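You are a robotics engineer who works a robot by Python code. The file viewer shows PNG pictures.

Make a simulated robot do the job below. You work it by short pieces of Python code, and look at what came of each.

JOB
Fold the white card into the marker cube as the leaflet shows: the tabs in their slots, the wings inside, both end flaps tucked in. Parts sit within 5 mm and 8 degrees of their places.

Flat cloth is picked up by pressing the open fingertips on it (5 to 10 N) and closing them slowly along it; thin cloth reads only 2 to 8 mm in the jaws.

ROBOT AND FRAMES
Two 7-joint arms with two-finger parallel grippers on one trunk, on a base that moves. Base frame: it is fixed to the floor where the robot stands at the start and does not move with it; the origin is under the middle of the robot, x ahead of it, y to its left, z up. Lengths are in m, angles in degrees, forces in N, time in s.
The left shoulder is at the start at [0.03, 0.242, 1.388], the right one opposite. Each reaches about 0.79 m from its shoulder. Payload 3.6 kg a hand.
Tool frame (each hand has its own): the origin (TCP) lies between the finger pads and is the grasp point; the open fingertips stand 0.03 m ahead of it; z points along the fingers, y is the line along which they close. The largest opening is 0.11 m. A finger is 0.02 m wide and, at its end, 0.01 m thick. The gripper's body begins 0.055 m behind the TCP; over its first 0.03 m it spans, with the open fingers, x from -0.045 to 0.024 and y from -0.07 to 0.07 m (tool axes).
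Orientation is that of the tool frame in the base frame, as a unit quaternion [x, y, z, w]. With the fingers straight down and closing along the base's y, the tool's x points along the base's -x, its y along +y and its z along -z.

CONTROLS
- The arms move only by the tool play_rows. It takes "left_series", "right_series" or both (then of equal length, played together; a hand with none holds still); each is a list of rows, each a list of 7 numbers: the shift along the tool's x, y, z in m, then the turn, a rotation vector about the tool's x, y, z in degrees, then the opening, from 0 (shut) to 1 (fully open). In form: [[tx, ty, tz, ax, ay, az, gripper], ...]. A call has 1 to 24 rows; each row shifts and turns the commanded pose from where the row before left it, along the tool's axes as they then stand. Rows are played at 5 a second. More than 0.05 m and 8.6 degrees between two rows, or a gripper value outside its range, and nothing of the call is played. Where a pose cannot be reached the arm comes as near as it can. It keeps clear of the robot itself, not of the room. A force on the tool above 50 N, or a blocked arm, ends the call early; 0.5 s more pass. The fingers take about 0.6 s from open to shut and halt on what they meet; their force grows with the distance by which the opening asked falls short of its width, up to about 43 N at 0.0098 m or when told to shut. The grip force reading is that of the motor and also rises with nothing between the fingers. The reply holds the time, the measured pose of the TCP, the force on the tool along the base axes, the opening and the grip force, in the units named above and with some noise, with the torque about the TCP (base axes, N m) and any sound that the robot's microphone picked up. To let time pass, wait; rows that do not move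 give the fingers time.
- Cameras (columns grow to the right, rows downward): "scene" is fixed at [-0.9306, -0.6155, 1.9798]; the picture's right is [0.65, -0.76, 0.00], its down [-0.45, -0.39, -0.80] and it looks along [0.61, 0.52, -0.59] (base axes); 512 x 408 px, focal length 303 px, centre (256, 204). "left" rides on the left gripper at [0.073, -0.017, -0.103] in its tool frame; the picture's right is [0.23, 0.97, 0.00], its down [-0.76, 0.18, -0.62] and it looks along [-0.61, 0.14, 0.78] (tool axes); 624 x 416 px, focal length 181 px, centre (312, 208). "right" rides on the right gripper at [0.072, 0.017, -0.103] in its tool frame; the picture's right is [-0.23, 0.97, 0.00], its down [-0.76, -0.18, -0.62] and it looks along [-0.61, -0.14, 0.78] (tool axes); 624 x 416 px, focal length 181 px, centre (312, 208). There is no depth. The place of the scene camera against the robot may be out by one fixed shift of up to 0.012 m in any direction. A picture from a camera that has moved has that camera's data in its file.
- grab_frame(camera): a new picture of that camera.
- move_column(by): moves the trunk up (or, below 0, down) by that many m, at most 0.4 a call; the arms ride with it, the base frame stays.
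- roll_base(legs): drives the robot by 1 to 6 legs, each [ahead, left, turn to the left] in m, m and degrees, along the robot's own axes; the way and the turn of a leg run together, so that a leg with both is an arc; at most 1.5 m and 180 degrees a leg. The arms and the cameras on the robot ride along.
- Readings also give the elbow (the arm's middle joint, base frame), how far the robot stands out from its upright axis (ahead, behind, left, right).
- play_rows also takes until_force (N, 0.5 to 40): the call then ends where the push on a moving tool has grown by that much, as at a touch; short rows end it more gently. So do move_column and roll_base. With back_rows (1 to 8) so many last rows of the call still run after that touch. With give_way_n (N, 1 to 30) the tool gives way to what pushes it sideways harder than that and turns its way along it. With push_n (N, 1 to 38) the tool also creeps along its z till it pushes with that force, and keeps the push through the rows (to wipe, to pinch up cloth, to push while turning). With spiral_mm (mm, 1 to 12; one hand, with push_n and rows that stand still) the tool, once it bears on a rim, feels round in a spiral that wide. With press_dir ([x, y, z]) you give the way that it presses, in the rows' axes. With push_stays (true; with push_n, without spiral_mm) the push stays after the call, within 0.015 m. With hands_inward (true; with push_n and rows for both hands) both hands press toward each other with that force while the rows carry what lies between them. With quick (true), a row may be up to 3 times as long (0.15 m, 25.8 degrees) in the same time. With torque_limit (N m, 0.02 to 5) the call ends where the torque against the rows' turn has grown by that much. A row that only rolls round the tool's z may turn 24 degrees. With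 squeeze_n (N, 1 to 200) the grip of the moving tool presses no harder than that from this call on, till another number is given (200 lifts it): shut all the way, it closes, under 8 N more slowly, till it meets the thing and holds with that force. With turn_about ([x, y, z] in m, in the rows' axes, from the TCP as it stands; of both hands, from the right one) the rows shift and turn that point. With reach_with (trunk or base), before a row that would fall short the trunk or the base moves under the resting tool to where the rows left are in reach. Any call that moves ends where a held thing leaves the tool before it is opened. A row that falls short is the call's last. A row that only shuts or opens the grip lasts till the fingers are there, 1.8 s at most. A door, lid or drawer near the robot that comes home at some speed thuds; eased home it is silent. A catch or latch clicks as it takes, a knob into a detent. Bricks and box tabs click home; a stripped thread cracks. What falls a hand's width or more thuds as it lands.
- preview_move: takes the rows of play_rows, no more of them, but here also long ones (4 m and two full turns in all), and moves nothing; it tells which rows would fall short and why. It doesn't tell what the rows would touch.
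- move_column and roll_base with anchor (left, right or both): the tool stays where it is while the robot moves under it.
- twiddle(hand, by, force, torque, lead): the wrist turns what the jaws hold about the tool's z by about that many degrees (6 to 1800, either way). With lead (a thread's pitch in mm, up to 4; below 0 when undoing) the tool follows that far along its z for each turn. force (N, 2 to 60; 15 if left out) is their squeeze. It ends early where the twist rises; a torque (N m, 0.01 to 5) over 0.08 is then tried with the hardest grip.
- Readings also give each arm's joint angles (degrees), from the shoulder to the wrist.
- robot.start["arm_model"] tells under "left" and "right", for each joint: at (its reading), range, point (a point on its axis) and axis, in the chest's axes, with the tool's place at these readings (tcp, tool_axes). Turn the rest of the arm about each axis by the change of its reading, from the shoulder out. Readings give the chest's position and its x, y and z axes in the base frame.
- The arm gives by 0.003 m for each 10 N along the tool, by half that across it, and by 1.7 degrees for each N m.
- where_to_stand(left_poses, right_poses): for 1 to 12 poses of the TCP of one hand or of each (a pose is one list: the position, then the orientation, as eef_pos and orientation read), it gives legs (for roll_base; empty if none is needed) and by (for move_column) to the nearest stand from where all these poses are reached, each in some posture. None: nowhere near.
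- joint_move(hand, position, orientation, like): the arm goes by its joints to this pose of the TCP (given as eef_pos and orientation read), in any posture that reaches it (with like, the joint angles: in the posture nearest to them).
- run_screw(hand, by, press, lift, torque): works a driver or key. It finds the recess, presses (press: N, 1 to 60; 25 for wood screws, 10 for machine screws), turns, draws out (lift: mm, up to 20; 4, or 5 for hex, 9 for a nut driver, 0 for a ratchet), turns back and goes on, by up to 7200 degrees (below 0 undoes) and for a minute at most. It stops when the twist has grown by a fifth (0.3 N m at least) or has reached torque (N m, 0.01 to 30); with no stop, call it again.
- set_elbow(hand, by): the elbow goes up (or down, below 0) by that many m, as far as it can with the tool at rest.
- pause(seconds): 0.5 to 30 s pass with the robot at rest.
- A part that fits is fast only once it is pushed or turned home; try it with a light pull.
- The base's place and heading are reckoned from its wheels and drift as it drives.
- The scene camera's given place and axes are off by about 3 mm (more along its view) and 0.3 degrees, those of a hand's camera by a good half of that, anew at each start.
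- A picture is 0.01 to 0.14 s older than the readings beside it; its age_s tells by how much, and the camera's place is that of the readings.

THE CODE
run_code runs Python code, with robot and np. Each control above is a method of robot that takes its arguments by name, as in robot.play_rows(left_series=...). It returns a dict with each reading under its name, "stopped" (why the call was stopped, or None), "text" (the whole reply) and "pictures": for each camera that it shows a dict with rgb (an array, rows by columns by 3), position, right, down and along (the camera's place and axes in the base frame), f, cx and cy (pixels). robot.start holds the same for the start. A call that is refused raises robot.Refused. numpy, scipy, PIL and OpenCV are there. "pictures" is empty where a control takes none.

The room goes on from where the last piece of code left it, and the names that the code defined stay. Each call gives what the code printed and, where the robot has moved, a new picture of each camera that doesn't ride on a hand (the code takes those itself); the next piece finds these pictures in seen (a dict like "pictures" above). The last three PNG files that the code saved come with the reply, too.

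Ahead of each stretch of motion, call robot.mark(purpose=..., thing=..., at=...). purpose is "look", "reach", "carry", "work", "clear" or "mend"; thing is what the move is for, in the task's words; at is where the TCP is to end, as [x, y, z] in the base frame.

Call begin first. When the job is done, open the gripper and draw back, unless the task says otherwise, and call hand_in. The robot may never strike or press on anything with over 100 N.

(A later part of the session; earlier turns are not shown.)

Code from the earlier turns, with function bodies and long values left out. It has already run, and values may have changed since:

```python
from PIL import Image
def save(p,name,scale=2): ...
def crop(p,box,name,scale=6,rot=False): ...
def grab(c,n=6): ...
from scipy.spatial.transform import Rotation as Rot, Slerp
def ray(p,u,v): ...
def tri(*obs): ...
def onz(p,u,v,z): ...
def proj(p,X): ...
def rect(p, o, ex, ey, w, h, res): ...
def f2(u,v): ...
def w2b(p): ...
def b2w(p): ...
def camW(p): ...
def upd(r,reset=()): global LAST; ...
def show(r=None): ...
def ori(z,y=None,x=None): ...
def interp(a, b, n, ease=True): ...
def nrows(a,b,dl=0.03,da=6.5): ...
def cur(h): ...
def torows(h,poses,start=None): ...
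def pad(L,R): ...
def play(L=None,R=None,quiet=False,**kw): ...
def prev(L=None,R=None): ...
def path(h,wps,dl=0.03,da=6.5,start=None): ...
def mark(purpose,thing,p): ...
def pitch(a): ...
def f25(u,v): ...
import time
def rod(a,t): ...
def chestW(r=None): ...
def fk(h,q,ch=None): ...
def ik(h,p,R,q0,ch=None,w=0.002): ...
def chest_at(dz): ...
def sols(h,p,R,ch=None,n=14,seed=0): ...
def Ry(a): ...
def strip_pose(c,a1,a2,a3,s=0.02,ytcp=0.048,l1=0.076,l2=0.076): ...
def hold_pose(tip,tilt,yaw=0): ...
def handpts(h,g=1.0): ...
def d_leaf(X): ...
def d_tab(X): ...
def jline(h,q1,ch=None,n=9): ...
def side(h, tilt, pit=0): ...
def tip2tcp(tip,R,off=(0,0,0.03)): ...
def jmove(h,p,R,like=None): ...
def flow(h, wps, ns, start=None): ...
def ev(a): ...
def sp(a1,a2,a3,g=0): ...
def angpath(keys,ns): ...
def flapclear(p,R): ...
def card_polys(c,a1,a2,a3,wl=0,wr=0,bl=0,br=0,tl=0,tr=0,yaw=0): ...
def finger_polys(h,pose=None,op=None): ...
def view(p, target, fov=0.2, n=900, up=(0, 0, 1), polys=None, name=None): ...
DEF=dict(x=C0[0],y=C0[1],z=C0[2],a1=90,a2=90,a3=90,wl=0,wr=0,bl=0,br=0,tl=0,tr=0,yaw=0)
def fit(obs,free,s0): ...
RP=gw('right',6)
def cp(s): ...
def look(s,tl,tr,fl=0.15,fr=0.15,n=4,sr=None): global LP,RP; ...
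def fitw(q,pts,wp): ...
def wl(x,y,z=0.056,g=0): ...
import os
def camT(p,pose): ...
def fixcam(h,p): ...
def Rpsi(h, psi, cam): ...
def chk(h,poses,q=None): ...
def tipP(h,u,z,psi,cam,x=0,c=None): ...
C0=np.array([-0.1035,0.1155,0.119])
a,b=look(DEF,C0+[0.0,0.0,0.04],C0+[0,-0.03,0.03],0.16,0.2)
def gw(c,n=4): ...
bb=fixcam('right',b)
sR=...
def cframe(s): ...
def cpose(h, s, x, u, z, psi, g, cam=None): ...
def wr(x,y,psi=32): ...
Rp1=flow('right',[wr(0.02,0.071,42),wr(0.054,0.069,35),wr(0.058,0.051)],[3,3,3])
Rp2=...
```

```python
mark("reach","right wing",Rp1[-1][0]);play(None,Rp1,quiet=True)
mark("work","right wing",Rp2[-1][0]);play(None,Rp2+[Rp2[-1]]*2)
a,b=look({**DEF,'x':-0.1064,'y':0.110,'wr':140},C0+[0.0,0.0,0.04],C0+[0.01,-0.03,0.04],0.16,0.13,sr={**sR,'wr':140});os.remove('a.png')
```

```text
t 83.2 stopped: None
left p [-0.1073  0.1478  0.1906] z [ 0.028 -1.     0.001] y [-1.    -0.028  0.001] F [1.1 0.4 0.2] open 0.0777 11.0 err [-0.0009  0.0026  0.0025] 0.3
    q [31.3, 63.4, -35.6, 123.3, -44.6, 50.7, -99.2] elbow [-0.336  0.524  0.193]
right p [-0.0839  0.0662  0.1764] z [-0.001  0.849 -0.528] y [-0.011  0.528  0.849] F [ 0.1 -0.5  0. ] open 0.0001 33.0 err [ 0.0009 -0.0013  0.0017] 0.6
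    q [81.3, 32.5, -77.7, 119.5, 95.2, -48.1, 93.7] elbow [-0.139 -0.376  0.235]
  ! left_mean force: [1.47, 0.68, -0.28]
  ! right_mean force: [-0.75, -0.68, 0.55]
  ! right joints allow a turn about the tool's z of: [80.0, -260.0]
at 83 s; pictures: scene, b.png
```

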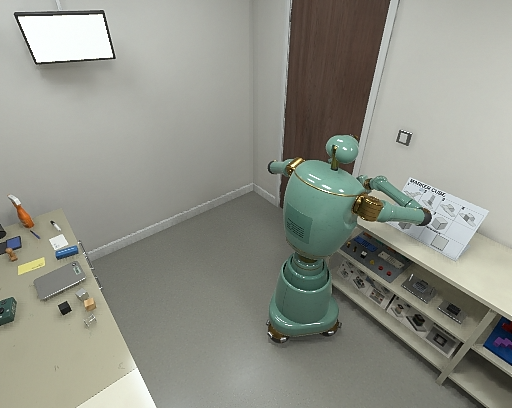

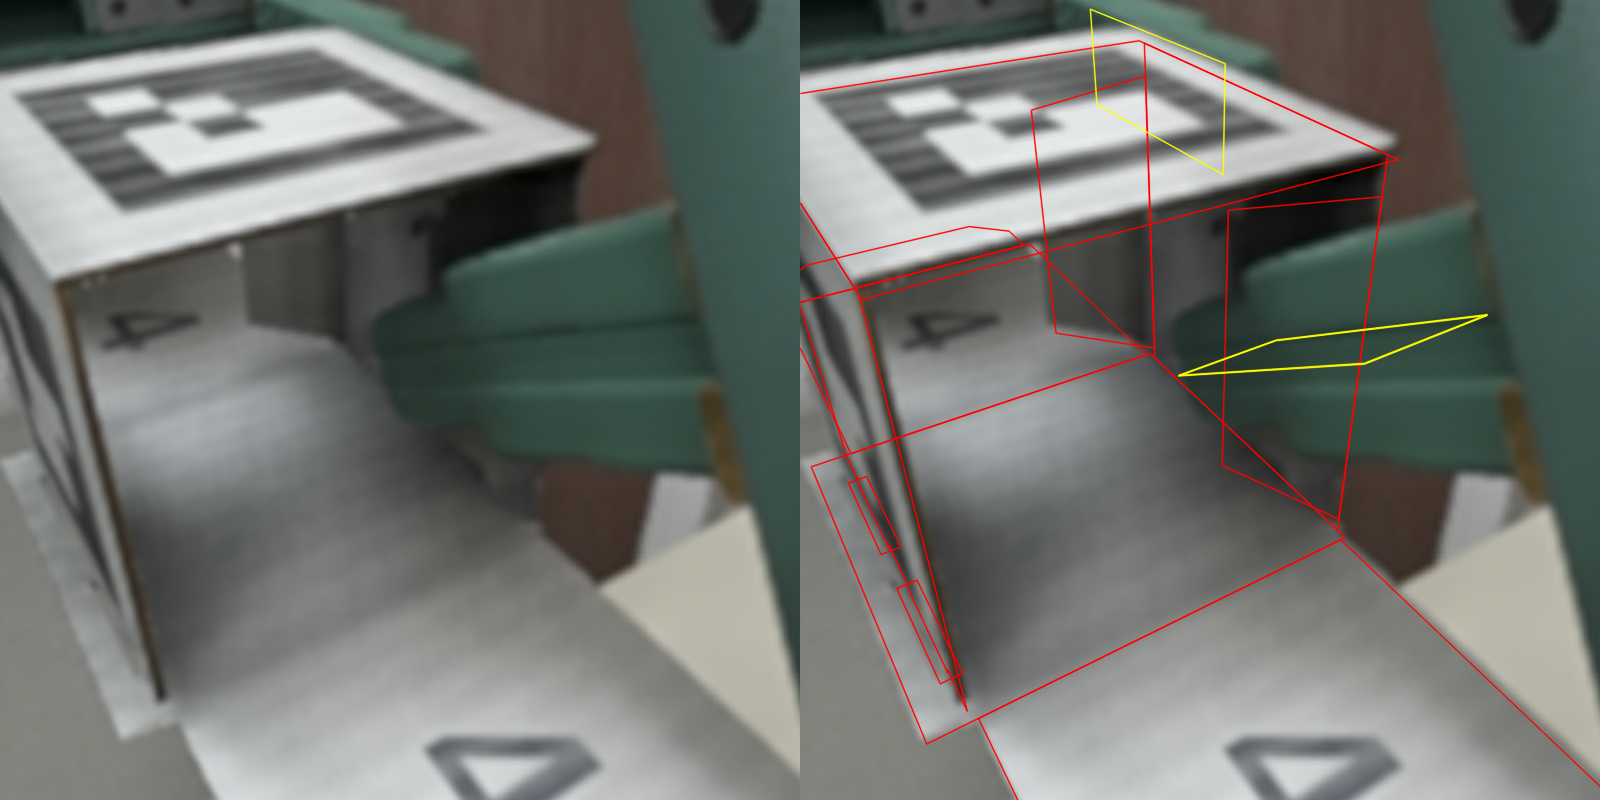

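```python
sR.update(y=0.1172,z=0.1212)
def RP_(u,z,psi,w,x=0): return cpose('right',sR,x,u,z,psi,w/0.11)
Rp=flow('right',[wr(0.010,0.035),RP_(0.04,0.04,28,0.0),RP_(0.108,0.025,8,0.02),RP_(0.112,0.0,0,0.02)],[2,3,4,3])
mark("reach","right tongue",Rp[-1][0]);play(None,Rp)
def lookh(h,s,t,fov=0.15,n=4,name='a.png'):
    p=gw(h,n);q=view(p,t,fov,polys={**cp(s),**finger_polys(h)},n=800);Image.fromarray(np.hstack([q['rgb'],q['im']])).save(name);q['src']=p;return q
b=lookh('right',{**sR,'wr':76},C0+[0,-0.08,0.025],0.2)
```

```text
t 86.1 stopped: None
left p [-0.1076  0.1476  0.1908] z [ 0.029 -1.     0.   ] y [-1.    -0.029  0.   ] F [ 0.1  0.3 -0.2] open 0.0777 11.6 err [-0.0012  0.0023  0.0027] 0.4
    q [31.4, 63.3, -35.6, 123.3, -44.7, 50.9, -99.2] elbow [-0.336  0.524  0.193]
right p [-0.1025 -0.0632  0.1201] z [-0.003  1.     0.011] y [-0.006 -0.011  1.   ] F [ 0.  -0.2 -0.4] open 0.0197 0.1 err [-0.      0.0003 -0.0001] 0.5
    q [33.1, 50.0, -46.9, 115.9, 151.0, -47.2, 12.7] elbow [-0.308 -0.455  0.134]
  ! right joints allow a turn about the tool's z of: [170.0, -240.0]
at 86 s; pictures: scene, a.png
```

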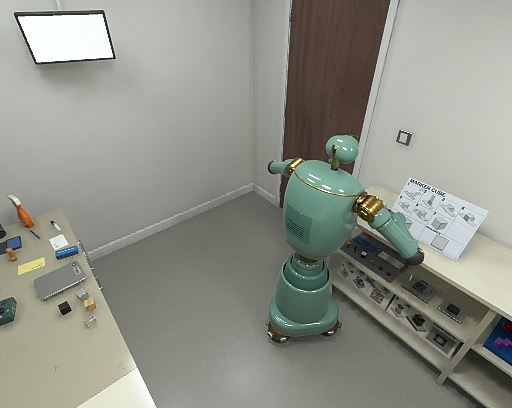

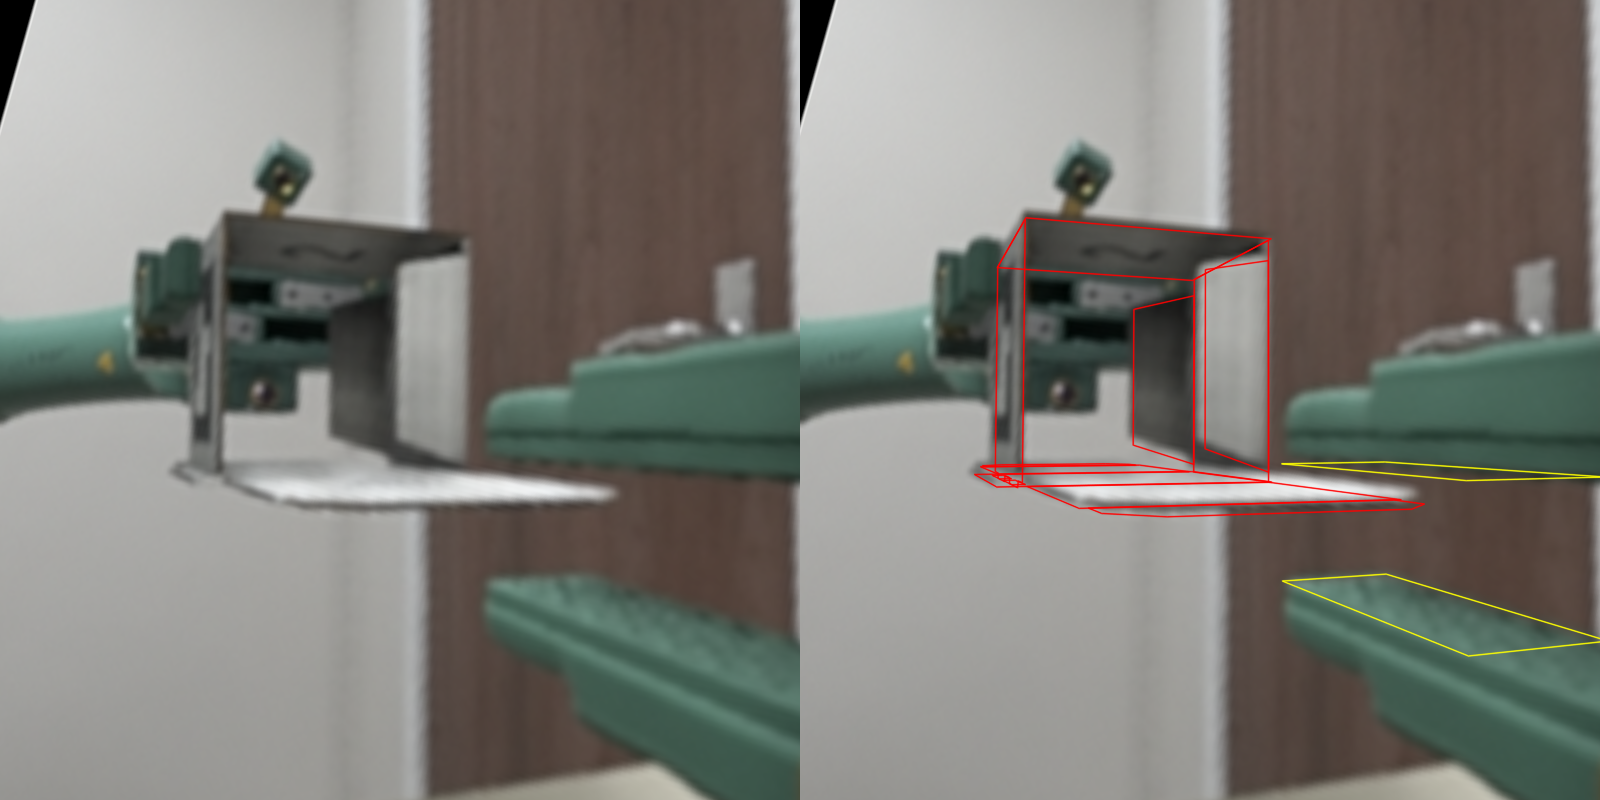

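```python
sR=fit([(b,*o) for o in [('2',2,226,213),('2',3,469,237),('2',1,198,262),('3',10,221,474),('t-1',2,567,502),('t-1',3,364,508),('t-1',1,617,495),('f-1',2,277,501)]],['x','y','z','br'],sR)
import shutil;print(shutil.which('gcc'),shutil.which('cc'))
def e2(a): a=np.radians(a);return np.array([np.cos(a),np.sin(a)])
def sim(keys,b0,t0,bmax,tmax,sc,dt=4e-4,e0=21,fr=0.62):
    # keys: (duration,u,z,psi,w) in mm; complex plane; sc rows: du,dz,mu,r_outer
    L,Tl,th=74.5,22.,0.6;sc=np.array(sc,float);N=len(sc);off=sc[:,0]+1j*sc[:,1];mu=sc[:,2];ro=sc[:,3]
    be=np.full(N,np.radians(b0));ga=be+np.radians(t0);wb=np.zeros(N);wg=np.zeros(N)
    sb=np.full(N,np.radians(max(0,fr*(bmax-e0))));stt=np.full(N,np.radians(max(0,fr*(tmax-e0))))
    K=np.array(keys,float);TT=np.cumsum(K[:,0]);out=[];kk=0;S=np.zeros((16,N));pc=None;k=12.;Fm=np.zeros(N)
    ts=np.arange(0,TT[-1]+2*dt,dt);KS=np.stack([np.interp(ts,TT,K[:,i]) for i in range(1,5)],1)
    sg=np.array([1,-1])[:,None];MU=np.vstack([np.tile(mu,(12,1)),np.full((4,N),0.5)]);one=np.ones(N)
    ont=np.array([0,0,0,0,1,1,1,1,0,0,1,1,1,1,0,0])[:,None]
    for t,(u,z,ps,w) in zip(ts,KS):
        d=np.exp(1j*np.radians(ps));n=1j*d;c=u+1j*z+off
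        eb=np.exp(1j*be);eg=np.exp(1j*ga);H=L*eb;T=H+Tl*eg
        I=c+sg*n*w/2
        Cc=np.vstack([I+0.5*(d+sg*n),I+ro*d+sg*n*(9.5-ro)]);rr=np.vstack([0.5*one,0.5*one,ro,ro])
        def seg(C,r,o,e,l):
            p=o+np.clip(((C-o)/e).real,0,l)*e;v=p-C;D=np.abs(v)+1e-9;return p,v/D,r+th-D
        def box(P):
            q=(P-I)/d;x=q.real;y=q.imag*sg;r=np.where(y>4.7,ro,0.5);v=np.minimum(x-r,0)+1j*(y-np.clip(y,0.5,9.5-ro));D=np.abs(v)+1e-9
            return P+0*I,(v.real+1j*v.imag*sg)/D*d,r+th-D
        top=76.5j-0.6
        def pt(P):
            v=P-(np.minimum(P.real,-0.6)+76.5j);D=np.abs(v)+1e-9;return P[None],(v/D)[None],(1.2-D)[None]
        cs=[seg(Cc,rr,0,eb,L),seg(Cc,rr,H,eg,Tl),box(H),box(T),seg(top*one[None],0.6,H,eg,Tl),pt(T),seg(top*one[None],0.6,0,eb,L),pt(H)]
        p,nn,pen=[np.vstack([x[i] for x in cs]) for i in range(3)]
        Fn=k*np.maximum(pen,0)
        v=np.where(ont,1j*wb*H+1j*wg*(p-H),1j*wb*p)
        if pc is not None:
            v[:12]-=(np.tile(I-pc[0],(6,1))+1j*np.radians(ps-pc[1])*(p[:12]-np.tile(I,(6,1))))/dt
        pc=(I,ps);vv=v/(nn+1e-12)
        S=np.clip(S+vv.imag*dt*k,-MU*Fn,MU*Fn);F=(np.maximum(Fn-(Fn>0)*0.004*vv.real,0)-1j*S)*nn
        Fm=np.maximum(Fm,Fn.max(0))
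        sb=np.maximum(sb,fr*(be-np.radians(e0)));stt=np.maximum(stt,fr*(ga-be-np.radians(e0)))
        Mt=18*(ga-be-stt);Qb=-18*(be-sb)+Mt+(np.conj(np.where(ont,H,p))*F).imag.sum(0);Qg=-Mt+(ont*(np.conj(p-H)*F).imag).sum(0)
        wb+=dt*(Qb-0.8*wb)/0.03;wg+=dt*(Qg-0.3*wg)/0.0025;be=be+dt*wb;ga=ga+dt*wg
        if kk<len(TT) and t>=TT[kk]:
            out.append(np.stack([np.degrees(be),np.degrees(ga-be),T.real,T.imag,Fm]));kk+=1;Fm=0*Fm
    return np.array(out)
def Hh(b): return 74.5*e2(b)
def on_t(b,t,d): return Hh(b)+d*e2(b+t)+0.6*e2(b+t-90)
def on_f(b,d): return (74.5-d)*e2(b)+0.6*e2(b-90)
def lowk(dur,p,psi,w): return (dur,*(p+w/2*e2(psi+90)),psi,w)     # lower finger's inner edge at p
def upk(dur,p,psi,w): return (dur,*(p-w/2*e2(psi+90)),psi,w)
def vk(dur,b,t,dt_,df):
    p,q=on_t(b,t,dt_),on_f(b,df);v=p-q;return (dur,*(p+q)/2,np.degrees(np.arctan2(v[1],v[0]))-90,np.linalg.norm(v))
SC=[(du,dz,m,r) for m,r in ((0.65,2.5),(1.1,1.0)) for du,dz in ((0,0),(1.5,1.5),(1.5,-1.5),(-1.5,1.5),(-1.5,-1.5))]
def rep(keys,o):
    for kx,x in zip(keys,o):
        print(np.round(kx[1:],1),'b/t:',' '.join('%d/%d'%(p,q) for p,q in zip(x[0],x[1])),'Tu %.0f..%.0f Tz %.1f..%.1f F %.1f'%(x[2].min(),x[2].max(),x[3].min(),x[3].max(),x[4].max()))
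keys=[lowk(0.05,on_t(0,97,8),97,10),lowk(0.3,on_t(0,105,12),85,10),lowk(0.3,on_t(0,120,14),70,10),lowk(0.3,on_t(0,135,15),55,10),lowk(0.3,on_t(0,135,15)+[15,15],55,10)]
t=time.time();rep(keys,sim(keys,0,112,0,97,SC));print(time.time()-t)
for tm,t0 in ((130,67),(97,47)):
    keys=[vk(0.05,-4,t0,16,7),vk(0.4,15,t0+5,14,7),vk(0.4,30,88,13,8),vk(0.4,45,105,12,10),vk(0.4,60,112,11,10),vk(0.3,71,110,11,10),vk(0.3,78,103,11,10),lowk(0.3,on_f(80,10),33,28),lowk(0.3,on_f(90,10),30,30)]
    rep(keys,sim(keys,0,t0,0,tm,SC))
```

```text
{'x': -0.1019, 'y': 0.1284, 'z': 0.1244, 'br': -1.6216} res [  1.   3.  -7.  -0.   1.   3.   2.  -5.  22.   0.  -5.   1. -15.   1.  -0.  -3.]
None None
[69.2  7.4 97.  10. ] b/t: 1/96 1/91 1/92 0/103 0/108 1/96 1/91 1/92 0/103 0/108 Tu 67..73 Tz 20.9..24.3 F 4.5
[67.  12.2 85.  10. ] b/t: 4/109 4/94 4/98 3/112 3/120 4/109 4/94 4/98 3/112 3/120 Tu 62..71 Tz 22.9..28.1 F 6.4
[63.3 14.1 70.  10. ] b/t: 7/104 6/83 6/78 5/111 4/119 4/88 5/82 3/85 4/93 3/98 Tu 62..76 Tz 23.7..30.7 F 13.2
[60.2 13.9 55.  10. ] b/t: -8/63 4/115 3/113 2/135 0/133 2/134 3/120 1/123 4/139 3/88 Tu 57..86 Tz 7.1..26.2 F 37.2
[75.2 28.9 55.  10. ] b/t: 0/59 10/58 7/59 8/61 7/63 8/56 13/58 11/59 8/62 6/65 Tu 79..86 Tz 18.7..37.9 F 36.7
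0.8269259929656982
[ 74.7   1.7 -46.4  20.5] b/t: 0/67 0/67 0/67 0/67 0/67 0/67 0/67 0/67 0/67 0/67 Tu 83..83 Tz 20.2..20.2 F 0.0
[ 69.3  25.1 -25.9  18.2] b/t: 14/71 15/66 13/69 16/72 15/75 14/71 15/66 13/69 16/72 15/75 Tu 71..75 Tz 39.0..43.7 F 0.3
[58.4 40.9 -3.7 16.3] b/t: 29/87 30/78 28/86 31/87 30/95 29/87 30/78 28/86 31/87 30/95 Tu 51..57 Tz 55.0..58.4 F 0.8
[44.3 52.2 13.8 14.4] b/t: 44/103 44/93 42/104 46/101 45/114 44/103 44/93 42/104 46/101 46/114 Tu 31..36 Tz 61.0..67.0 F 1.4
[29.6 61.1 29.7 12.8] b/t: 59/110 59/100 57/113 61/105 60/120 59/110 59/100 57/113 61/105 60/120 Tu 14..18 Tz 64.7..71.7 F 2.0
[17.4 65.8 39.6 13.1] b/t: 70/108 70/99 69/113 72/102 71/116 70/108 70/99 69/113 72/102 72/117 Tu 1..5 Tz 67.4..74.1 F 2.0
[ 9.2 68.1 42.7 14. ] b/t: 77/101 76/95 76/108 79/95 78/109 77/101 76/95 76/107 79/95 78/109 Tu -8..-4 Tz 69.9..75.3 F 1.8
[ 4.2 75.2 33.  28. ] b/t: 79/94 78/95 78/95 81/94 80/94 79/94 78/95 78/95 81/94 80/94 Tu -11..-7 Tz 75.3..75.3 F 1.3
[-6.9 77.5 30.  30. ] b/t: 89/88 88/89 88/89 91/86 91/86 89/88 88/89 88/89 91/86 91/86 Tu -24..-20 Tz 75.3..75.3 F 0.6
[ 76.9  -0.  -61.1  21.9] b/t: 0/47 0/47 0/47 0/47 0/47 0/47 0/47 0/47 0/47 0/47 Tu 89..89 Tz 16.1..16.1 F 0.0
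[ 71.7  24.4 -40.   19.6] b/t: 14/51 15/46 13/50 16/51 15/52 14/52 15/46 13/50 16/52 14/55 Tu 79..82 Tz 36.9..42.1 F 0.4
[58.4 40.9 -3.7 16.3] b/t: 29/87 30/78 28/86 31/87 30/95 29/87 30/78 28/86 31/87 30/95 Tu 51..57 Tz 55.0..58.6 F 1.4
[44.3 52.2 13.8 14.4] b/t: 44/103 44/93 42/104 46/101 46/114 44/103 44/93 42/104 46/101 45/113 Tu 31..36 Tz 61.0..67.1 F 1.9
[29.6 61.1 29.7 12.8] b/t: 59/109 59/100 57/113 61/105 60/120 59/109 59/100 57/113 61/105 60/118 Tu 14..18 Tz 64.6..71.8 F 2.4
[17.4 65.8 39.6 13.1] b/t: 70/107 70/99 69/113 72/101 72/117 70/107 69/99 69/113 72/101 71/116 Tu 1..5 Tz 67.3..74.2 F 2.4
[ 9.2 68.1 42.7 14. ] b/t: 77/101 76/95 76/107 79/95 79/109 77/101 76/95 76/107 79/95 78/109 Tu -8..-4 Tz 69.9..75.4 F 2.3
[ 4.2 75.2 33.  28. ] b/t: 79/94 78/95 78/95 81/94 80/94 79/94 78/95 78/95 81/94 80/94 Tu -11..-7 Tz 75.3..75.4 F 2.0
[-6.9 77.5 30.  30. ] b/t: 89/87 88/89 88/89 91/86 91/86 89/87 88/89 88/89 91/86 91/86 Tu -24..-20 Tz 75.3..75.3 F 0.7
at 86 s; pictures: none, as the robot has not moved
```

```python
def rel(dur,b,a,n,psi,w):
    # fingertips' middle relative to the corner at flap angle b: a along the hand (outward), n across (up)
    return (dur,*(Hh(b)+a*e2(psi)+n*e2(psi+90)),psi,w)
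for tm,t0 in ((85,40),(97,47),(112,56)):
    keys=[rel(0.05,0,16,-7,0,14),rel(0.4,10,5,-1,0,14),rel(0.4,20,-2,1,0,14),rel(0.4,30,-7.5,2,2,14.5),vk(0.4,45,105,12,10),vk(0.4,60,112,11,10),vk(0.3,68,112,11,10)]
    print(tm);rep(keys,sim(keys,0,t0,0,tm,SC+[(0,0,0.45,2.5),(0,3,0.7,2.5),(0,-3,0.7,2.5)]))
sR=fit([(b,*o) for o in [('2',2,226,213),('2',3,469,237),('2',1,198,262),('3',10,221,474)]],['x','y','z'],{**sR,'br':0,'wr':85})
q=view(b['src'],C0+[0,-0.10,0.01],0.12,polys={**cp(sR),**finger_polys('right')},name='a.png')
```

```text
85
[90.5 -7.   0.  14. ] b/t: 0/39 0/39 0/39 0/39 0/39 0/39 0/39 0/39 0/39 0/39 0/39 0/39 0/39 Tu 91..91 Tz 14.1..14.1 F 0.0
[78.4 11.9  0.  14. ] b/t: 13/45 13/45 12/44 15/45 14/44 9/65 9/62 8/62 10/68 9/69 14/43 14/47 12/44 Tu 78..85 Tz 31.2..39.3 F 0.7
[68.  26.5  0.  14. ] b/t: 27/46 25/56 26/47 29/45 29/42 20/85 20/75 18/80 22/89 21/101 28/43 25/61 27/44 Tu 57..73 Tz 45.8..58.4 F 3.0
[57.  39.   2.  14.5] b/t: 41/43 36/79 40/44 43/42 43/40 33/104 32/90 31/102 35/106 35/131 41/42 38/84 41/40 Tu 39..59 Tz 48.2..73.2 F 3.9
[44.3 52.2 13.8 14.4] b/t: 56/40 51/83 55/40 58/40 58/39 48/106 46/92 46/108 50/104 50/133 56/40 52/80 57/39 Tu 25..40 Tz 56.3..85.3 F 4.5
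[29.6 61.1 29.7 12.8] b/t: 71/41 65/105 71/40 72/41 73/39 63/116 60/100 61/121 64/110 65/137 71/40 66/92 72/39 Tu 9..16 Tz 59.1..91.8 F 5.2
[20.8 64.6 37.7 12.8] b/t: 79/40 72/107 79/39 80/41 82/39 71/116 68/101 69/124 72/108 73/135 79/40 73/89 81/39 Tu -1..6 Tz 60.6..92.6 F 5.2
97
[90.5 -7.   0.  14. ] b/t: 0/47 0/47 0/47 0/47 0/47 0/47 0/47 0/47 0/47 0/47 0/47 0/47 0/47 Tu 89..89 Tz 16.1..16.1 F 0.0
[78.4 11.9  0.  14. ] b/t: 10/59 10/58 9/56 12/62 11/60 7/69 7/66 6/66 9/71 8/72 12/52 10/62 9/60 Tu 77..82 Tz 29.6..36.7 F 0.5
[68.  26.5  0.  14. ] b/t: 21/82 20/73 20/77 23/87 23/103 19/87 18/79 17/83 21/91 20/100 26/54 22/77 20/93 Tu 55..70 Tz 44.1..55.5 F 5.1
[57.  39.   2.  14.5] b/t: 34/107 33/89 32/103 36/110 34/125 32/103 30/91 30/101 34/105 34/123 41/50 34/91 33/126 Tu 41..55 Tz 48.6..71.1 F 6.0
[44.3 52.2 13.8 14.4] b/t: 49/109 47/91 47/111 51/106 48/121 47/105 45/93 45/106 49/102 49/126 56/47 49/89 47/124 Tu 25..36 Tz 57.8..83.4 F 3.7
[29.6 61.1 29.7 12.8] b/t: 64/122 61/100 61/124 66/114 62/124 61/112 59/100 59/117 63/107 64/137 71/47 62/94 60/127 Tu 8..18 Tz 59.2..89.9 F 3.6
[20.8 64.6 37.7 12.8] b/t: 72/122 69/101 69/124 73/112 70/123 69/112 67/100 68/119 71/106 73/135 79/47 70/94 68/126 Tu -1..8 Tz 60.7..90.8 F 3.6
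112
[90.5 -7.   0.  14. ] b/t: 0/56 0/56 0/56 0/56 0/56 0/56 0/56 0/56 0/56 0/56 0/56 0/56 0/56 Tu 87..87 Tz 18.2..18.2 F 0.0
[78.4 11.9  0.  14. ] b/t: 6/71 6/69 5/68 7/73 7/74 6/71 6/69 5/69 8/73 7/74 8/65 7/71 5/71 Tu 77..80 Tz 28.1..32.6 F 0.4
[68.  26.5  0.  14. ] b/t: 18/89 17/82 16/86 20/92 19/100 18/88 17/81 16/85 20/92 19/100 20/86 19/84 17/95 Tu 59..68 Tz 42.5..46.8 F 1.7
[57.  39.   2.  14.5] b/t: 31/102 29/92 29/101 33/104 33/119 31/103 29/92 29/101 33/104 33/120 33/104 31/93 30/116 Tu 42..53 Tz 50.3..57.0 F 2.4
[44.3 52.2 13.8 14.4] b/t: 46/104 44/93 44/105 48/102 48/121 46/104 44/93 44/105 48/102 49/122 48/106 46/91 46/121 Tu 27..36 Tz 58.6..68.7 F 2.6
[29.6 61.1 29.7 12.8] b/t: 60/110 59/100 58/114 62/106 62/124 60/111 59/100 58/115 62/106 64/131 62/115 61/95 60/127 Tu 11..17 Tz 61.1..73.9 F 2.7
[20.8 64.6 37.7 12.8] b/t: 68/110 67/100 66/116 70/104 70/123 68/111 67/100 67/116 70/105 72/130 70/114 68/95 68/126 Tu 2..8 Tz 62.6..75.5 F 2.7
{'x': -0.1032, 'y': 0.1204, 'z': 0.1232} res [-0.  0. -1. -2. -0.  2.  1.  1.]
at 86 s; pictures: a.png
```

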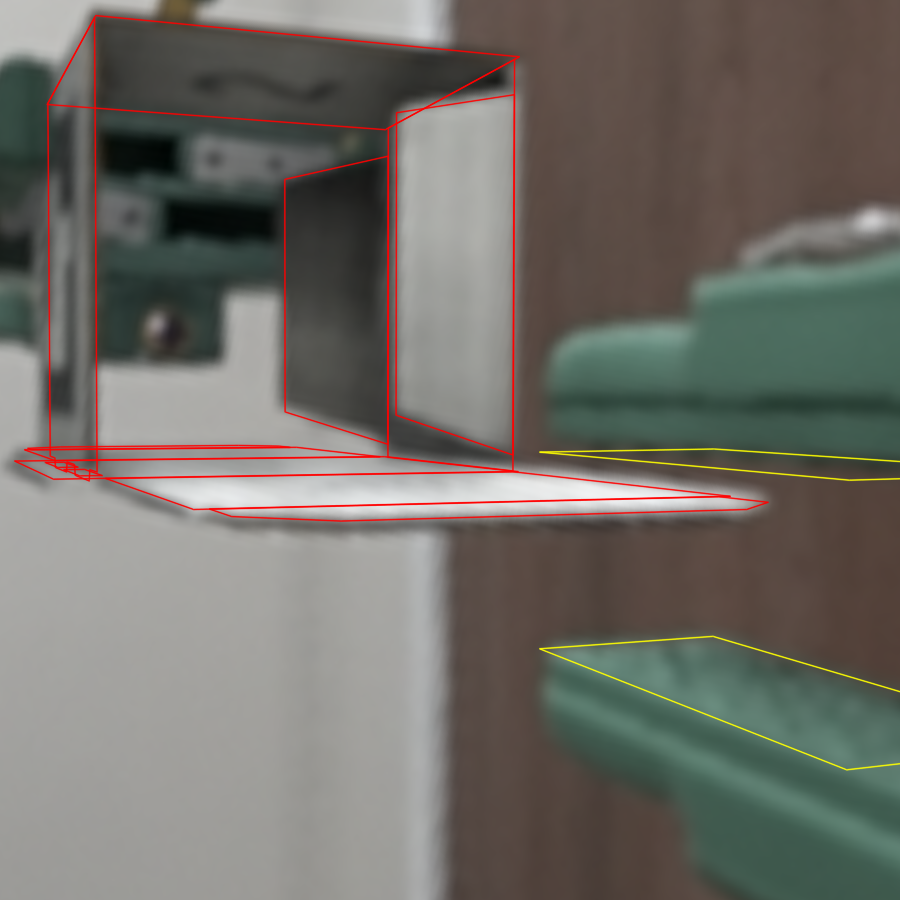

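```python
tk=[rel(0.05,0,7,0,0,4.5),rel(0.4,0,7,0,30,4.5),rel(0.4,0,7,0,60,4.5),rel(0.4,0,8,0,90,4.5),lowk(0.3,np.array([73,9.]),92,16),lowk(0.3,np.array([67,10.5]),90,16),lowk(0.3,np.array([62,10.]),88,16),lowk(0.3,np.array([76,22.]),85,16),lowk(0.4,np.array([80,40.]),80,16)]
rep(tk,sim(tk,0,0,0,0,SC))
keys=[rel(0.05,0,13,-3,0,14),rel(0.4,10,3,0,0,14),rel(0.4,20,-3,1,0,14),rel(0.4,30,-7.5,2,2,14.5),vk(0.4,45,105,12,10),vk(0.4,60,112,11,10),vk(0.3,68,112,11,10)]
rep(keys,sim(keys,0,68,0,130,SC))
```

```text
[81.5  0.   0.   4.5] b/t: 0/0 0/0 0/0 0/0 0/0 0/0 0/0 0/0 0/0 0/0 Tu 96..96 Tz 0.0..0.0 F 0.0
[80.6  3.5 30.   4.5] b/t: 2/15 3/13 1/15 3/15 1/17 2/15 3/13 1/15 3/15 1/17 Tu 95..96 Tz 7.8..12.3 F 0.4
[78.   6.1 60.   4.5] b/t: 3/46 3/44 1/47 5/44 3/47 2/47 3/45 0/48 5/46 2/49 Tu 88..89 Tz 17.5..24.3 F 0.6
[74.5  8.  90.   4.5] b/t: 4/79 3/77 1/79 7/80 4/83 3/82 2/78 0/81 5/82 3/85 Tu 75..78 Tz 22.4..31.4 F 0.7
[65.   8.7 92.  16. ] b/t: 5/111 4/88 2/91 7/91 5/94 3/106 3/89 1/92 6/135 4/137 Tu 56..73 Tz 19.0..31.7 F 13.2
[59.  10.5 90.  16. ] b/t: 1/130 4/128 1/129 6/124 3/126 4/142 6/140 3/141 4/142 1/143 Tu 56..60 Tz 15.0..25.0 F 9.8
[54.  10.3 88.  16. ] b/t: -2/135 0/133 -3/134 1/131 -1/132 1/145 3/144 0/144 1/146 -1/146 Tu 56..60 Tz 11.0..18.1 F 4.2
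[68.  22.7 85.  16. ] b/t: 2/84 5/76 2/79 6/100 3/91 5/80 5/77 4/76 5/85 2/89 Tu 68..77 Tz 25.1..29.3 F 13.2
[72.1 41.4 80.  16. ] b/t: 0/71 0/69 0/70 0/68 1/70 0/77 0/76 0/76 0/77 0/77 Tu 79..82 Tz 20.6..22.8 F 2.3
[87.5 -3.   0.  14. ] b/t: 0/67 0/67 0/67 0/67 0/67 0/67 0/67 0/67 0/67 0/67 Tu 83..83 Tz 20.4..20.4 F 0.0
[76.4 12.9  0.  14. ] b/t: 5/79 4/77 4/76 7/81 6/82 6/78 5/76 4/76 7/80 7/81 Tu 74..78 Tz 27.7..32.0 F 0.3
[67.  26.5  0.  14. ] b/t: 17/94 15/88 15/91 19/97 18/105 17/94 15/88 15/91 19/97 19/105 Tu 58..66 Tz 40.9..44.5 F 13.2
[57.  39.   2.  14.5] b/t: 29/102 27/94 27/101 31/103 32/116 30/102 27/94 28/101 32/103 32/117 Tu 44..54 Tz 51.0..55.1 F 13.2
[44.3 52.2 13.8 14.4] b/t: 45/103 42/95 43/104 47/101 47/117 45/103 42/95 43/105 47/102 48/118 Tu 28..39 Tz 60.4..66.0 F 2.0
[29.6 61.1 29.7 12.8] b/t: 59/110 56/100 57/113 61/105 62/124 59/110 56/100 57/113 61/105 62/126 Tu 12..21 Tz 62.8..70.7 F 2.2
[20.8 64.6 37.7 12.8] b/t: 67/110 63/100 66/114 69/104 70/123 67/110 64/100 66/114 69/104 71/125 Tu 3..11 Tz 64.3..72.7 F 2.2
at 86 s; pictures: none, as the robot has not moved
```

```python
W8=7.5
tk=[rel(0.05,0,5,0,0,W8),rel(0.4,0,5,-1,32,W8),rel(0.4,-1,6,-1,64,W8),rel(0.4,-1,9,0,95,W8),lowk(0.3,np.array([73,11.]),96,W8),lowk(0.3,np.array([68,12.]),96,W8),lowk(0.3,np.array([64.5,11.5]),95,W8),lowk(0.3,np.array([75,16.]),90,W8),lowk(0.4,np.array([84,32.]),80,W8)]
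rep(tk,sim(tk,0,0,0,0,SC+[(3,0,.7,2.5),(-3,0,.7,2.5),(0,3,.7,2.5),(0,-3,.7,2.5)],dt=1.5e-4))
```

```text
[79.5  0.   0.   7.5] b/t: 0/0 0/0 0/0 0/0 0/0 0/0 0/0 0/0 0/0 0/0 0/0 0/0 0/0 0/0 Tu 96..96 Tz 0.0..0.0 F 0.0
[79.3  1.8 32.   7.5] b/t: 3/8 4/6 1/8 4/9 2/11 3/8 4/5 1/8 4/9 2/11 2/5 3/11 5/6 0/11 Tu 96..96 Tz 5.5..11.4 F 0.3
[78.   3.7 64.   7.5] b/t: 3/42 3/40 1/43 4/43 2/46 2/45 2/42 0/44 4/45 2/48 1/40 3/48 5/40 1/45 Tu 88..91 Tz 16.2..23.0 F 0.7
[73.7  7.7 95.   7.5] b/t: 5/82 4/78 2/81 6/84 4/87 3/83 3/79 1/82 6/84 4/87 1/77 5/89 7/79 2/85 Tu 72..79 Tz 23.6..31.6 F 2.8
[69.3 10.6 96.   7.5] b/t: 7/100 7/87 4/91 9/93 7/96 6/104 5/89 3/92 8/93 6/97 3/87 8/98 9/88 5/112 Tu 64..74 Tz 26.1..34.6 F 13.2
[64.3 11.6 96.   7.5] b/t: 9/107 8/99 6/102 10/123 6/122 7/104 7/100 5/103 10/104 8/108 5/116 7/129 11/99 6/114 Tu 58..67 Tz 24.3..35.1 F 15.8
[60.8 11.2 95.   7.5] b/t: 5/127 8/123 5/127 5/128 2/129 8/121 7/108 5/111 10/135 -8/68 7/111 3/131 9/131 3/129 Tu 55..85 Tz 8.7..30.0 F 23.0
[71.2 16.  90.   7.5] b/t: 10/76 13/67 11/70 6/100 3/100 10/76 13/66 10/72 13/76 2/50 11/66 2/93 12/72 8/79 Tu 67..88 Tz 20.5..39.5 F 19.2
[80.3 32.7 80.   7.5] b/t: 0/66 0/65 0/65 0/67 1/67 1/63 0/59 0/60 0/71 0/73 0/61 2/69 0/68 0/67 Tu 81..86 Tz 19.2..24.3 F 13.2
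at 86 s; pictures: none, as the robot has not moved
```

```python
for early in (0,1):
    tk=[rel(0.05,0,12,0,90,5),rel(0.1,0,12,0 if early else 4,90,14 if early else 5),lowk(0.2,np.array([73,12.]),90,14),lowk(0.3,np.array([68,11.5]),90,14),lowk(0.3,np.array([64,10.]),90,14),lowk(0.3,np.array([77,14.]),85,14),lowk(0.4,np.array([88,30.]),75,14)]
    rep(tk,sim(tk,0,90,0,90,SC+[(0,3,.7,2.5),(0,-3,.7,2.5)],dt=1.5e-4))
```

```text
[74.5 12.  90.   5. ] b/t: 0/84 0/80 0/80 0/88 0/88 0/84 0/80 0/80 0/88 0/88 0/84 0/84 Tu 75..78 Tz 22.1..22.7 F 3.8
[70.5 12.  90.   5. ] b/t: 0/99 0/91 0/92 0/104 0/108 0/99 0/91 0/92 0/104 0/108 0/97 0/101 Tu 67..74 Tz 21.5..22.7 F 2.0
[66. 12. 90. 14.] b/t: 0/99 0/91 0/92 0/104 0/108 0/99 0/91 0/92 0/104 0/108 0/97 0/101 Tu 67..74 Tz 21.5..22.7 F 2.1
[61.  11.5 90.  14. ] b/t: 1/124 1/113 1/121 1/126 0/131 1/123 0/113 1/120 1/126 2/139 1/116 0/131 Tu 57..65 Tz 17.0..21.3 F 2.4
[57. 10. 90. 14.] b/t: -1/133 1/131 -1/132 -1/134 -4/135 2/144 1/133 1/143 2/144 0/145 2/134 -3/135 Tu 56..60 Tz 11.2..17.8 F 2.2
[70.  14.6 85.  14. ] b/t: -1/85 1/77 -1/80 -1/90 -4/92 0/81 2/76 1/77 0/87 -1/90 1/81 -3/86 Tu 75..79 Tz 16.1..24.4 F 2.0
[81.2 31.8 75.  14. ] b/t: 0/69 0/68 0/69 0/70 0/71 0/76 0/69 0/75 0/76 0/77 0/70 0/71 Tu 79..83 Tz 20.5..21.4 F 0.4
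[74.5 12.  90.   5. ] b/t: 0/84 0/80 0/80 0/88 0/88 0/84 0/80 0/80 0/88 0/88 0/84 0/84 Tu 75..78 Tz 22.1..22.7 F 3.8
[74.5 12.  90.  14. ] b/t: 1/71 1/67 1/67 0/76 0/76 0/71 1/67 1/67 0/76 0/76 1/71 1/71 Tu 79..82 Tz 22.1..22.6 F 0.7
[66. 12. 90. 14.] b/t: 0/99 0/91 0/92 0/104 0/108 0/99 0/91 0/92 0/104 0/108 0/97 0/101 Tu 67..74 Tz 21.5..22.7 F 2.1
[61.  11.5 90.  14. ] b/t: 1/124 1/113 1/121 1/126 0/131 1/123 0/113 1/120 1/126 2/138 1/116 0/131 Tu 57..65 Tz 17.0..21.3 F 2.4
[57. 10. 90. 14.] b/t: -1/133 1/131 -1/132 -1/134 -4/135 2/144 1/133 1/143 2/144 0/145 2/134 -3/135 Tu 56..60 Tz 11.2..17.8 F 2.2
[70.  14.6 85.  14. ] b/t: -1/85 1/77 -1/80 -1/90 -4/92 0/81 2/76 1/77 0/87 -1/90 1/81 -3/86 Tu 75..79 Tz 16.1..24.4 F 2.0
[81.2 31.8 75.  14. ] b/t: 0/69 0/68 0/69 0/70 0/71 0/76 0/69 0/75 0/76 0/77 0/70 0/71 Tu 79..83 Tz 20.5..21.4 F 0.4
at 86 s; pictures: none, as the robot has not moved
```

```python
sR.update(x=-0.1033,y=0.119,z=0.1228)
def K2P(h,s,k,x=0): return cpose(h,s,x,k[1]/1000,k[2]/1000,k[3],k[4]/110)
Rp1=interp(cur('right'),K2P('right',sR,rel(0,0,11.5,0,0,14)),3)
Rp2=[K2P('right',sR,rel(0,0,11.5,0,a_,0)) for a_ in np.linspace(0,90,14)[1:]]
r=prev(None,Rp1+Rp2)
if 'every row' in r['text']:
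    mark("reach","right tongue",Rp1[-1][0]);play(None,Rp1,quiet=True)
    play(None,[(*Rp1[-1][:2],0)],squeeze_n=8)
    mark("work","right tongue (fold up)",Rp2[-1][0]);play(None,Rp2)
    b=lookh('right',{**sR,'tr':90},C0+[0,-0.08,0.025],0.17)
```

```text
every row is in reach
t 88.0 stopped: None
left p [-0.1077  0.1478  0.1908] z [ 0.025 -1.     0.   ] y [-1.    -0.025  0.   ] F [-0.3  0.1 -0.5] open 0.0777 11.4 err [-0.0013  0.0025  0.0027] 0.2
    q [31.4, 63.4, -35.6, 123.3, -44.7, 51.0, -99.2] elbow [-0.336  0.524  0.193]
right p [-0.1025 -0.0336  0.1232] z [-0.003  1.     0.009] y [-0.003 -0.009  1.   ] F [ 0.9 -0.6  0. ] open 0.0009 38.0 err [-0.0002  0.0021  0.0013] 0.3
    q [35.8, 46.5, -50.4, 116.4, 145.3, -42.8, 15.5] elbow [-0.293 -0.444  0.124]
  ! left_mean force: [0.06, 0.19, -0.56]
  ! right_mean force: [0.25, 0.01, 0.27]
  ! right joints allow a turn about the tool's z of: [170.0, -230.0]
t 91.0 stopped: None
left p [-0.1067  0.148   0.1906] z [ 0.028 -1.    -0.005] y [-1.    -0.028 -0.001] F [ 2.1  1.3 -0.1] open 0.0777 11.5 err [-0.0002  0.0027  0.0025] 0.4
    q [31.7, 63.5, -35.8, 123.3, -45.0, 51.1, -98.9] elbow [-0.338  0.521  0.192]
right p [-0.1021  0.0053  0.1656] z [ 0.016 -0.    -1.   ] y [-0.011  1.    -0.001] F [-1.8 -2.4  1.1] open 0.0009 37.8 err [ 0.0004 -0.0003  0.002 ] 1.0
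    q [117.1, 14.3, -100.1, 112.3, 129.0, -94.3, 123.8] elbow [-0.106 -0.28   0.406]
  ! right joints allow a turn about the tool's z of: [100.0, -340.0]
at 91 s; pictures: scene, a.png
```

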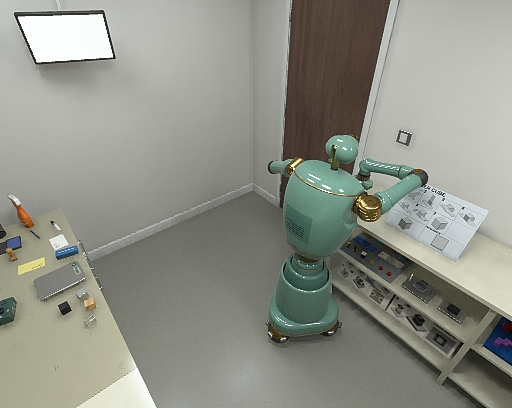

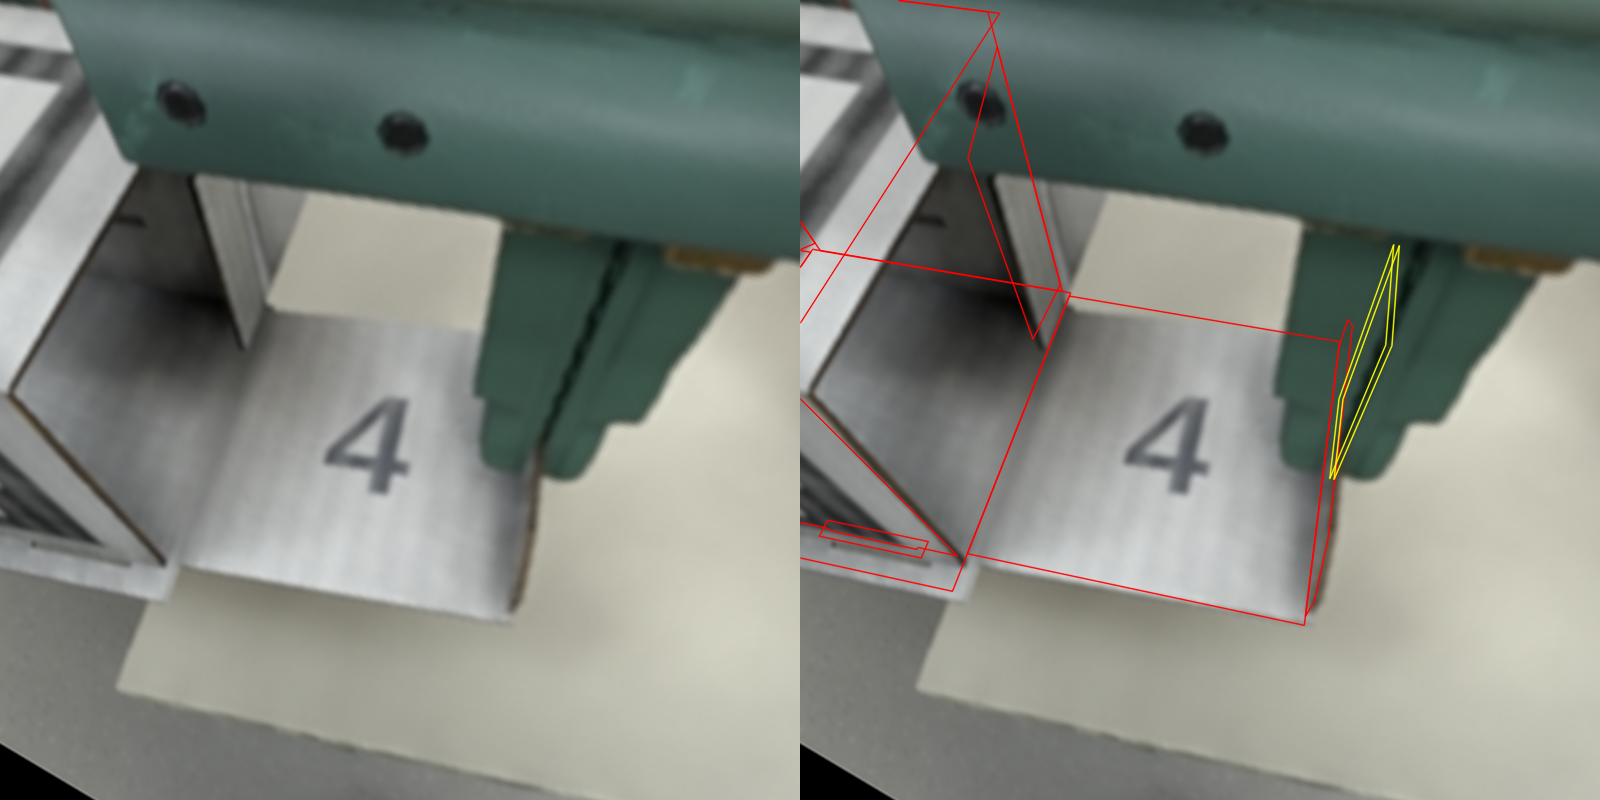

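```python
SW=[lowk(0,np.array([73,12.]),90,14),lowk(0,np.array([68,11.]),90,14),lowk(0,np.array([64,9.5]),90,14),lowk(0,np.array([64,9.5]),90,14),lowk(0,np.array([77,14.]),85,14),lowk(0,np.array([88,38.]),70,14)]
Rp=flow('right',[K2P('right',sR,k) for k in SW],[2,2,2,2,2,3])
mark("work","right tongue (set the crease)",Rp[6][0]);play(None,Rp)
b=lookh('right',{**sR,'tr':70},C0+[0,-0.08,0.025],0.17)
def Rpsi(h,psi,cam):
    s=1 if h=='left' else -1;a=np.radians(psi);z=-np.array([0,s*np.cos(a),np.sin(a)]);up=np.array([0,-s*np.sin(a),np.cos(a)])
    return ori(z,x={'near':[-1,0,0],'far':[1,0,0],'up':up,'down':-up}[cam])
c2=C0+[0,-0.06,0]
chk('right',[tipP('right',0.02,0.08,25,'down'),tipP('right',-0.028,0.064,25,'down'),tipP('right',-0.028,0.064,25,'down',c=c2),tipP('right',0.09,0,0,'near',c=c2)])
chk('left',[tipP('left',0.11,0,0,'far'),tipP('left',0.06,0.01,90,'far')])
```

```text
t 94.6 stopped: None
left p [-0.1074  0.1457  0.1902] z [ 0.028 -1.     0.001] y [-1.    -0.028  0.001] F [-0.1 -0.7  0.1] open 0.0776 11.5 err [-0.001   0.0004  0.0021] 0.3
    q [31.4, 63.3, -35.6, 123.4, -44.7, 50.8, -99.1] elbow [-0.333  0.522  0.191]
right p [-0.1021 -0.0122  0.1897] z [ 0.004  0.343 -0.939] y [-0.009  0.939  0.343] F [-0.2  0.6 -0.4] open 0.0138 0.1 err [ 0.0003 -0.0005 -0.0009] 0.5
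    q [109.8, 30.9, -90.6, 122.4, 120.2, -81.9, 115.2] elbow [-0.126 -0.367  0.37 ]
  ! right joints allow a turn about the tool's z of: [110.0, -330.0]
[ 76.  41. -69. 128. 100. -46.   0.] 0.0 elbow [-0.17 -0.42  0.23] leaf 0.154 0.139
[ 75.  32. -72. 124.  90. -46.   7.] 0.0 elbow [-0.15 -0.37  0.21] leaf 0.133 0.159
[ 73.  43. -69. 128. 101. -46.  -5.] 0.0 elbow [-0.18 -0.43  0.22] leaf 0.148 0.127
[ 34.  58. -48. 115. 163. -50.   5.] 0.0 elbow [-0.32 -0.49  0.16] leaf 0.069 0.053
[ 32.  76. -47.  98. -35.  85. -50.] 0.0 elbow [-0.36  0.55  0.24] leaf 0.589 0.431
[  93.   53.  -75.  130. -132.  123.   33.] 0.0 elbow [-0.2   0.48  0.3 ] leaf 0.386 0.33
at 95 s; pictures: scene, a.png
```

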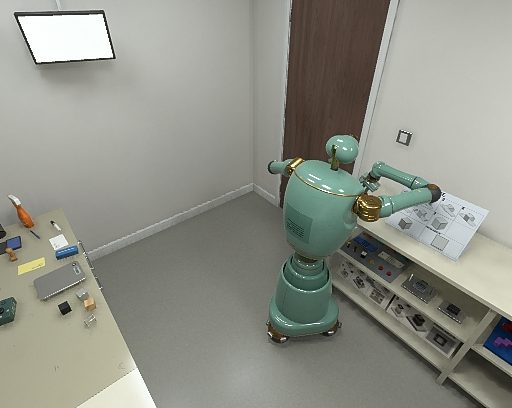

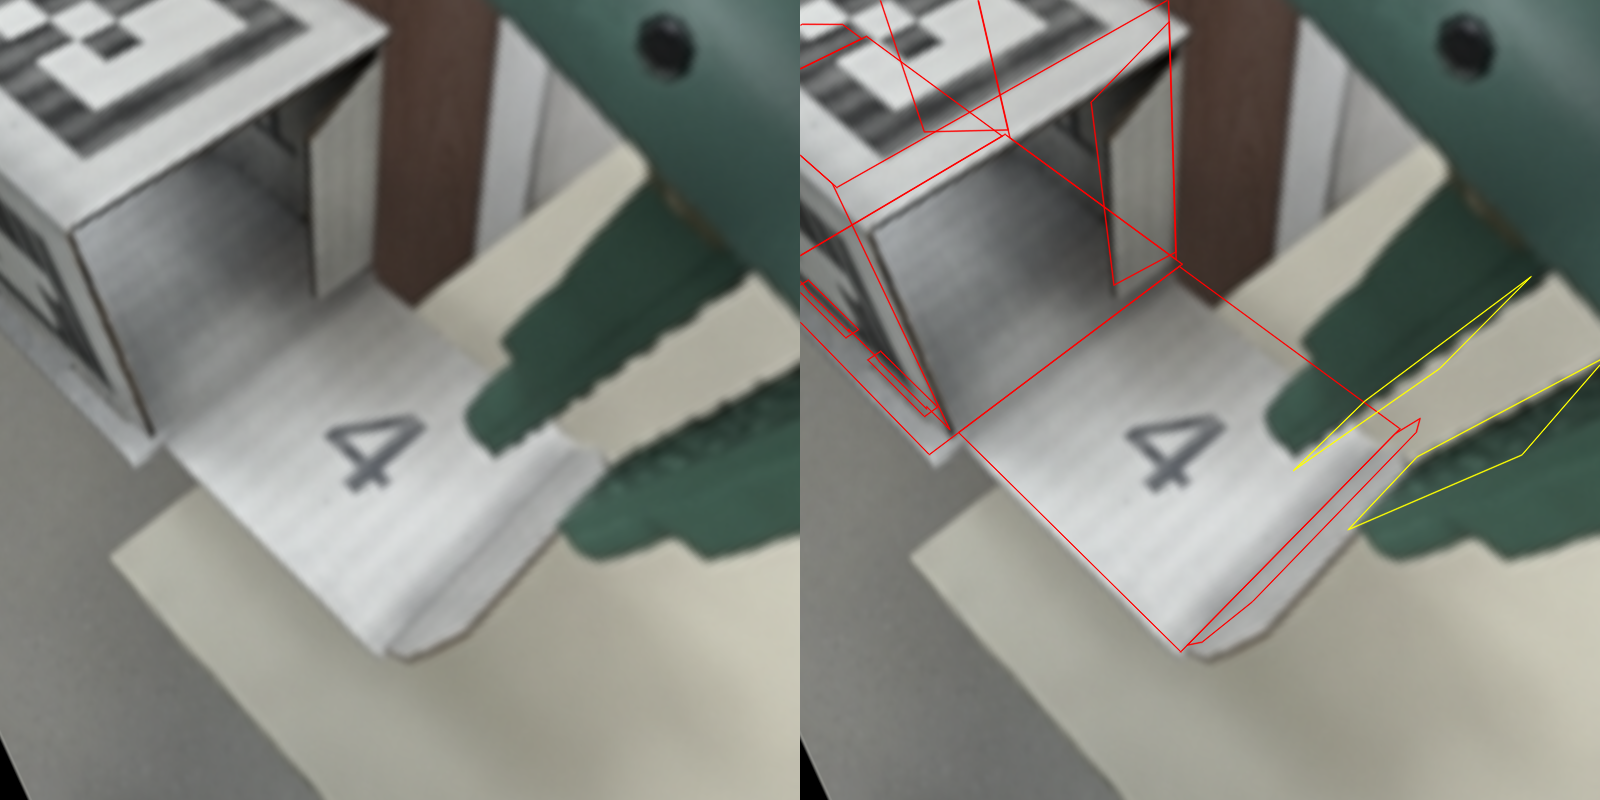

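```python
s1=fit([(b,*o) for o in [('2',2,72,233),('2',3,391,33),('3',10,154,437),('base',2,137,467),('f-1',3,165,444),('f-1',0,378,277),('f-1',2,382,655),('t-1',4,408,660),('t-1',3,463,637),('t-1',1,597,451),('t-1',0,555,426),('w-1',1,316,297),('w-1',2,310,141)]],['x','y','z','yaw','roll','br','tr','wr'],sR)
view(b['src'],C0+[0,-0.06,0.025],0.2,polys=cp(s1),name='b.png');
a=lookh('left',{**DEF,'x':-0.1074,'y':0.1105,'z':0.1217},C0+[0,0,0.05],0.16)
```

```text
{'x': -0.1035, 'y': 0.1236, 'z': 0.1178, 'yaw': 2.3176, 'roll': 5.6535, 'br': -3.044, 'tr': 56.8473, 'wr': 80.2787} res [  3.   1.  -6.   3.  -1.  -1.  -2.  -6.  -3.  -5. -11.  -3.  -3.  -3.   4.  -2.   4.  -3.   2.  -3.  12.  22.  -2.   2.   0.   0.]
at 95 s; pictures: b.png, a.png
```

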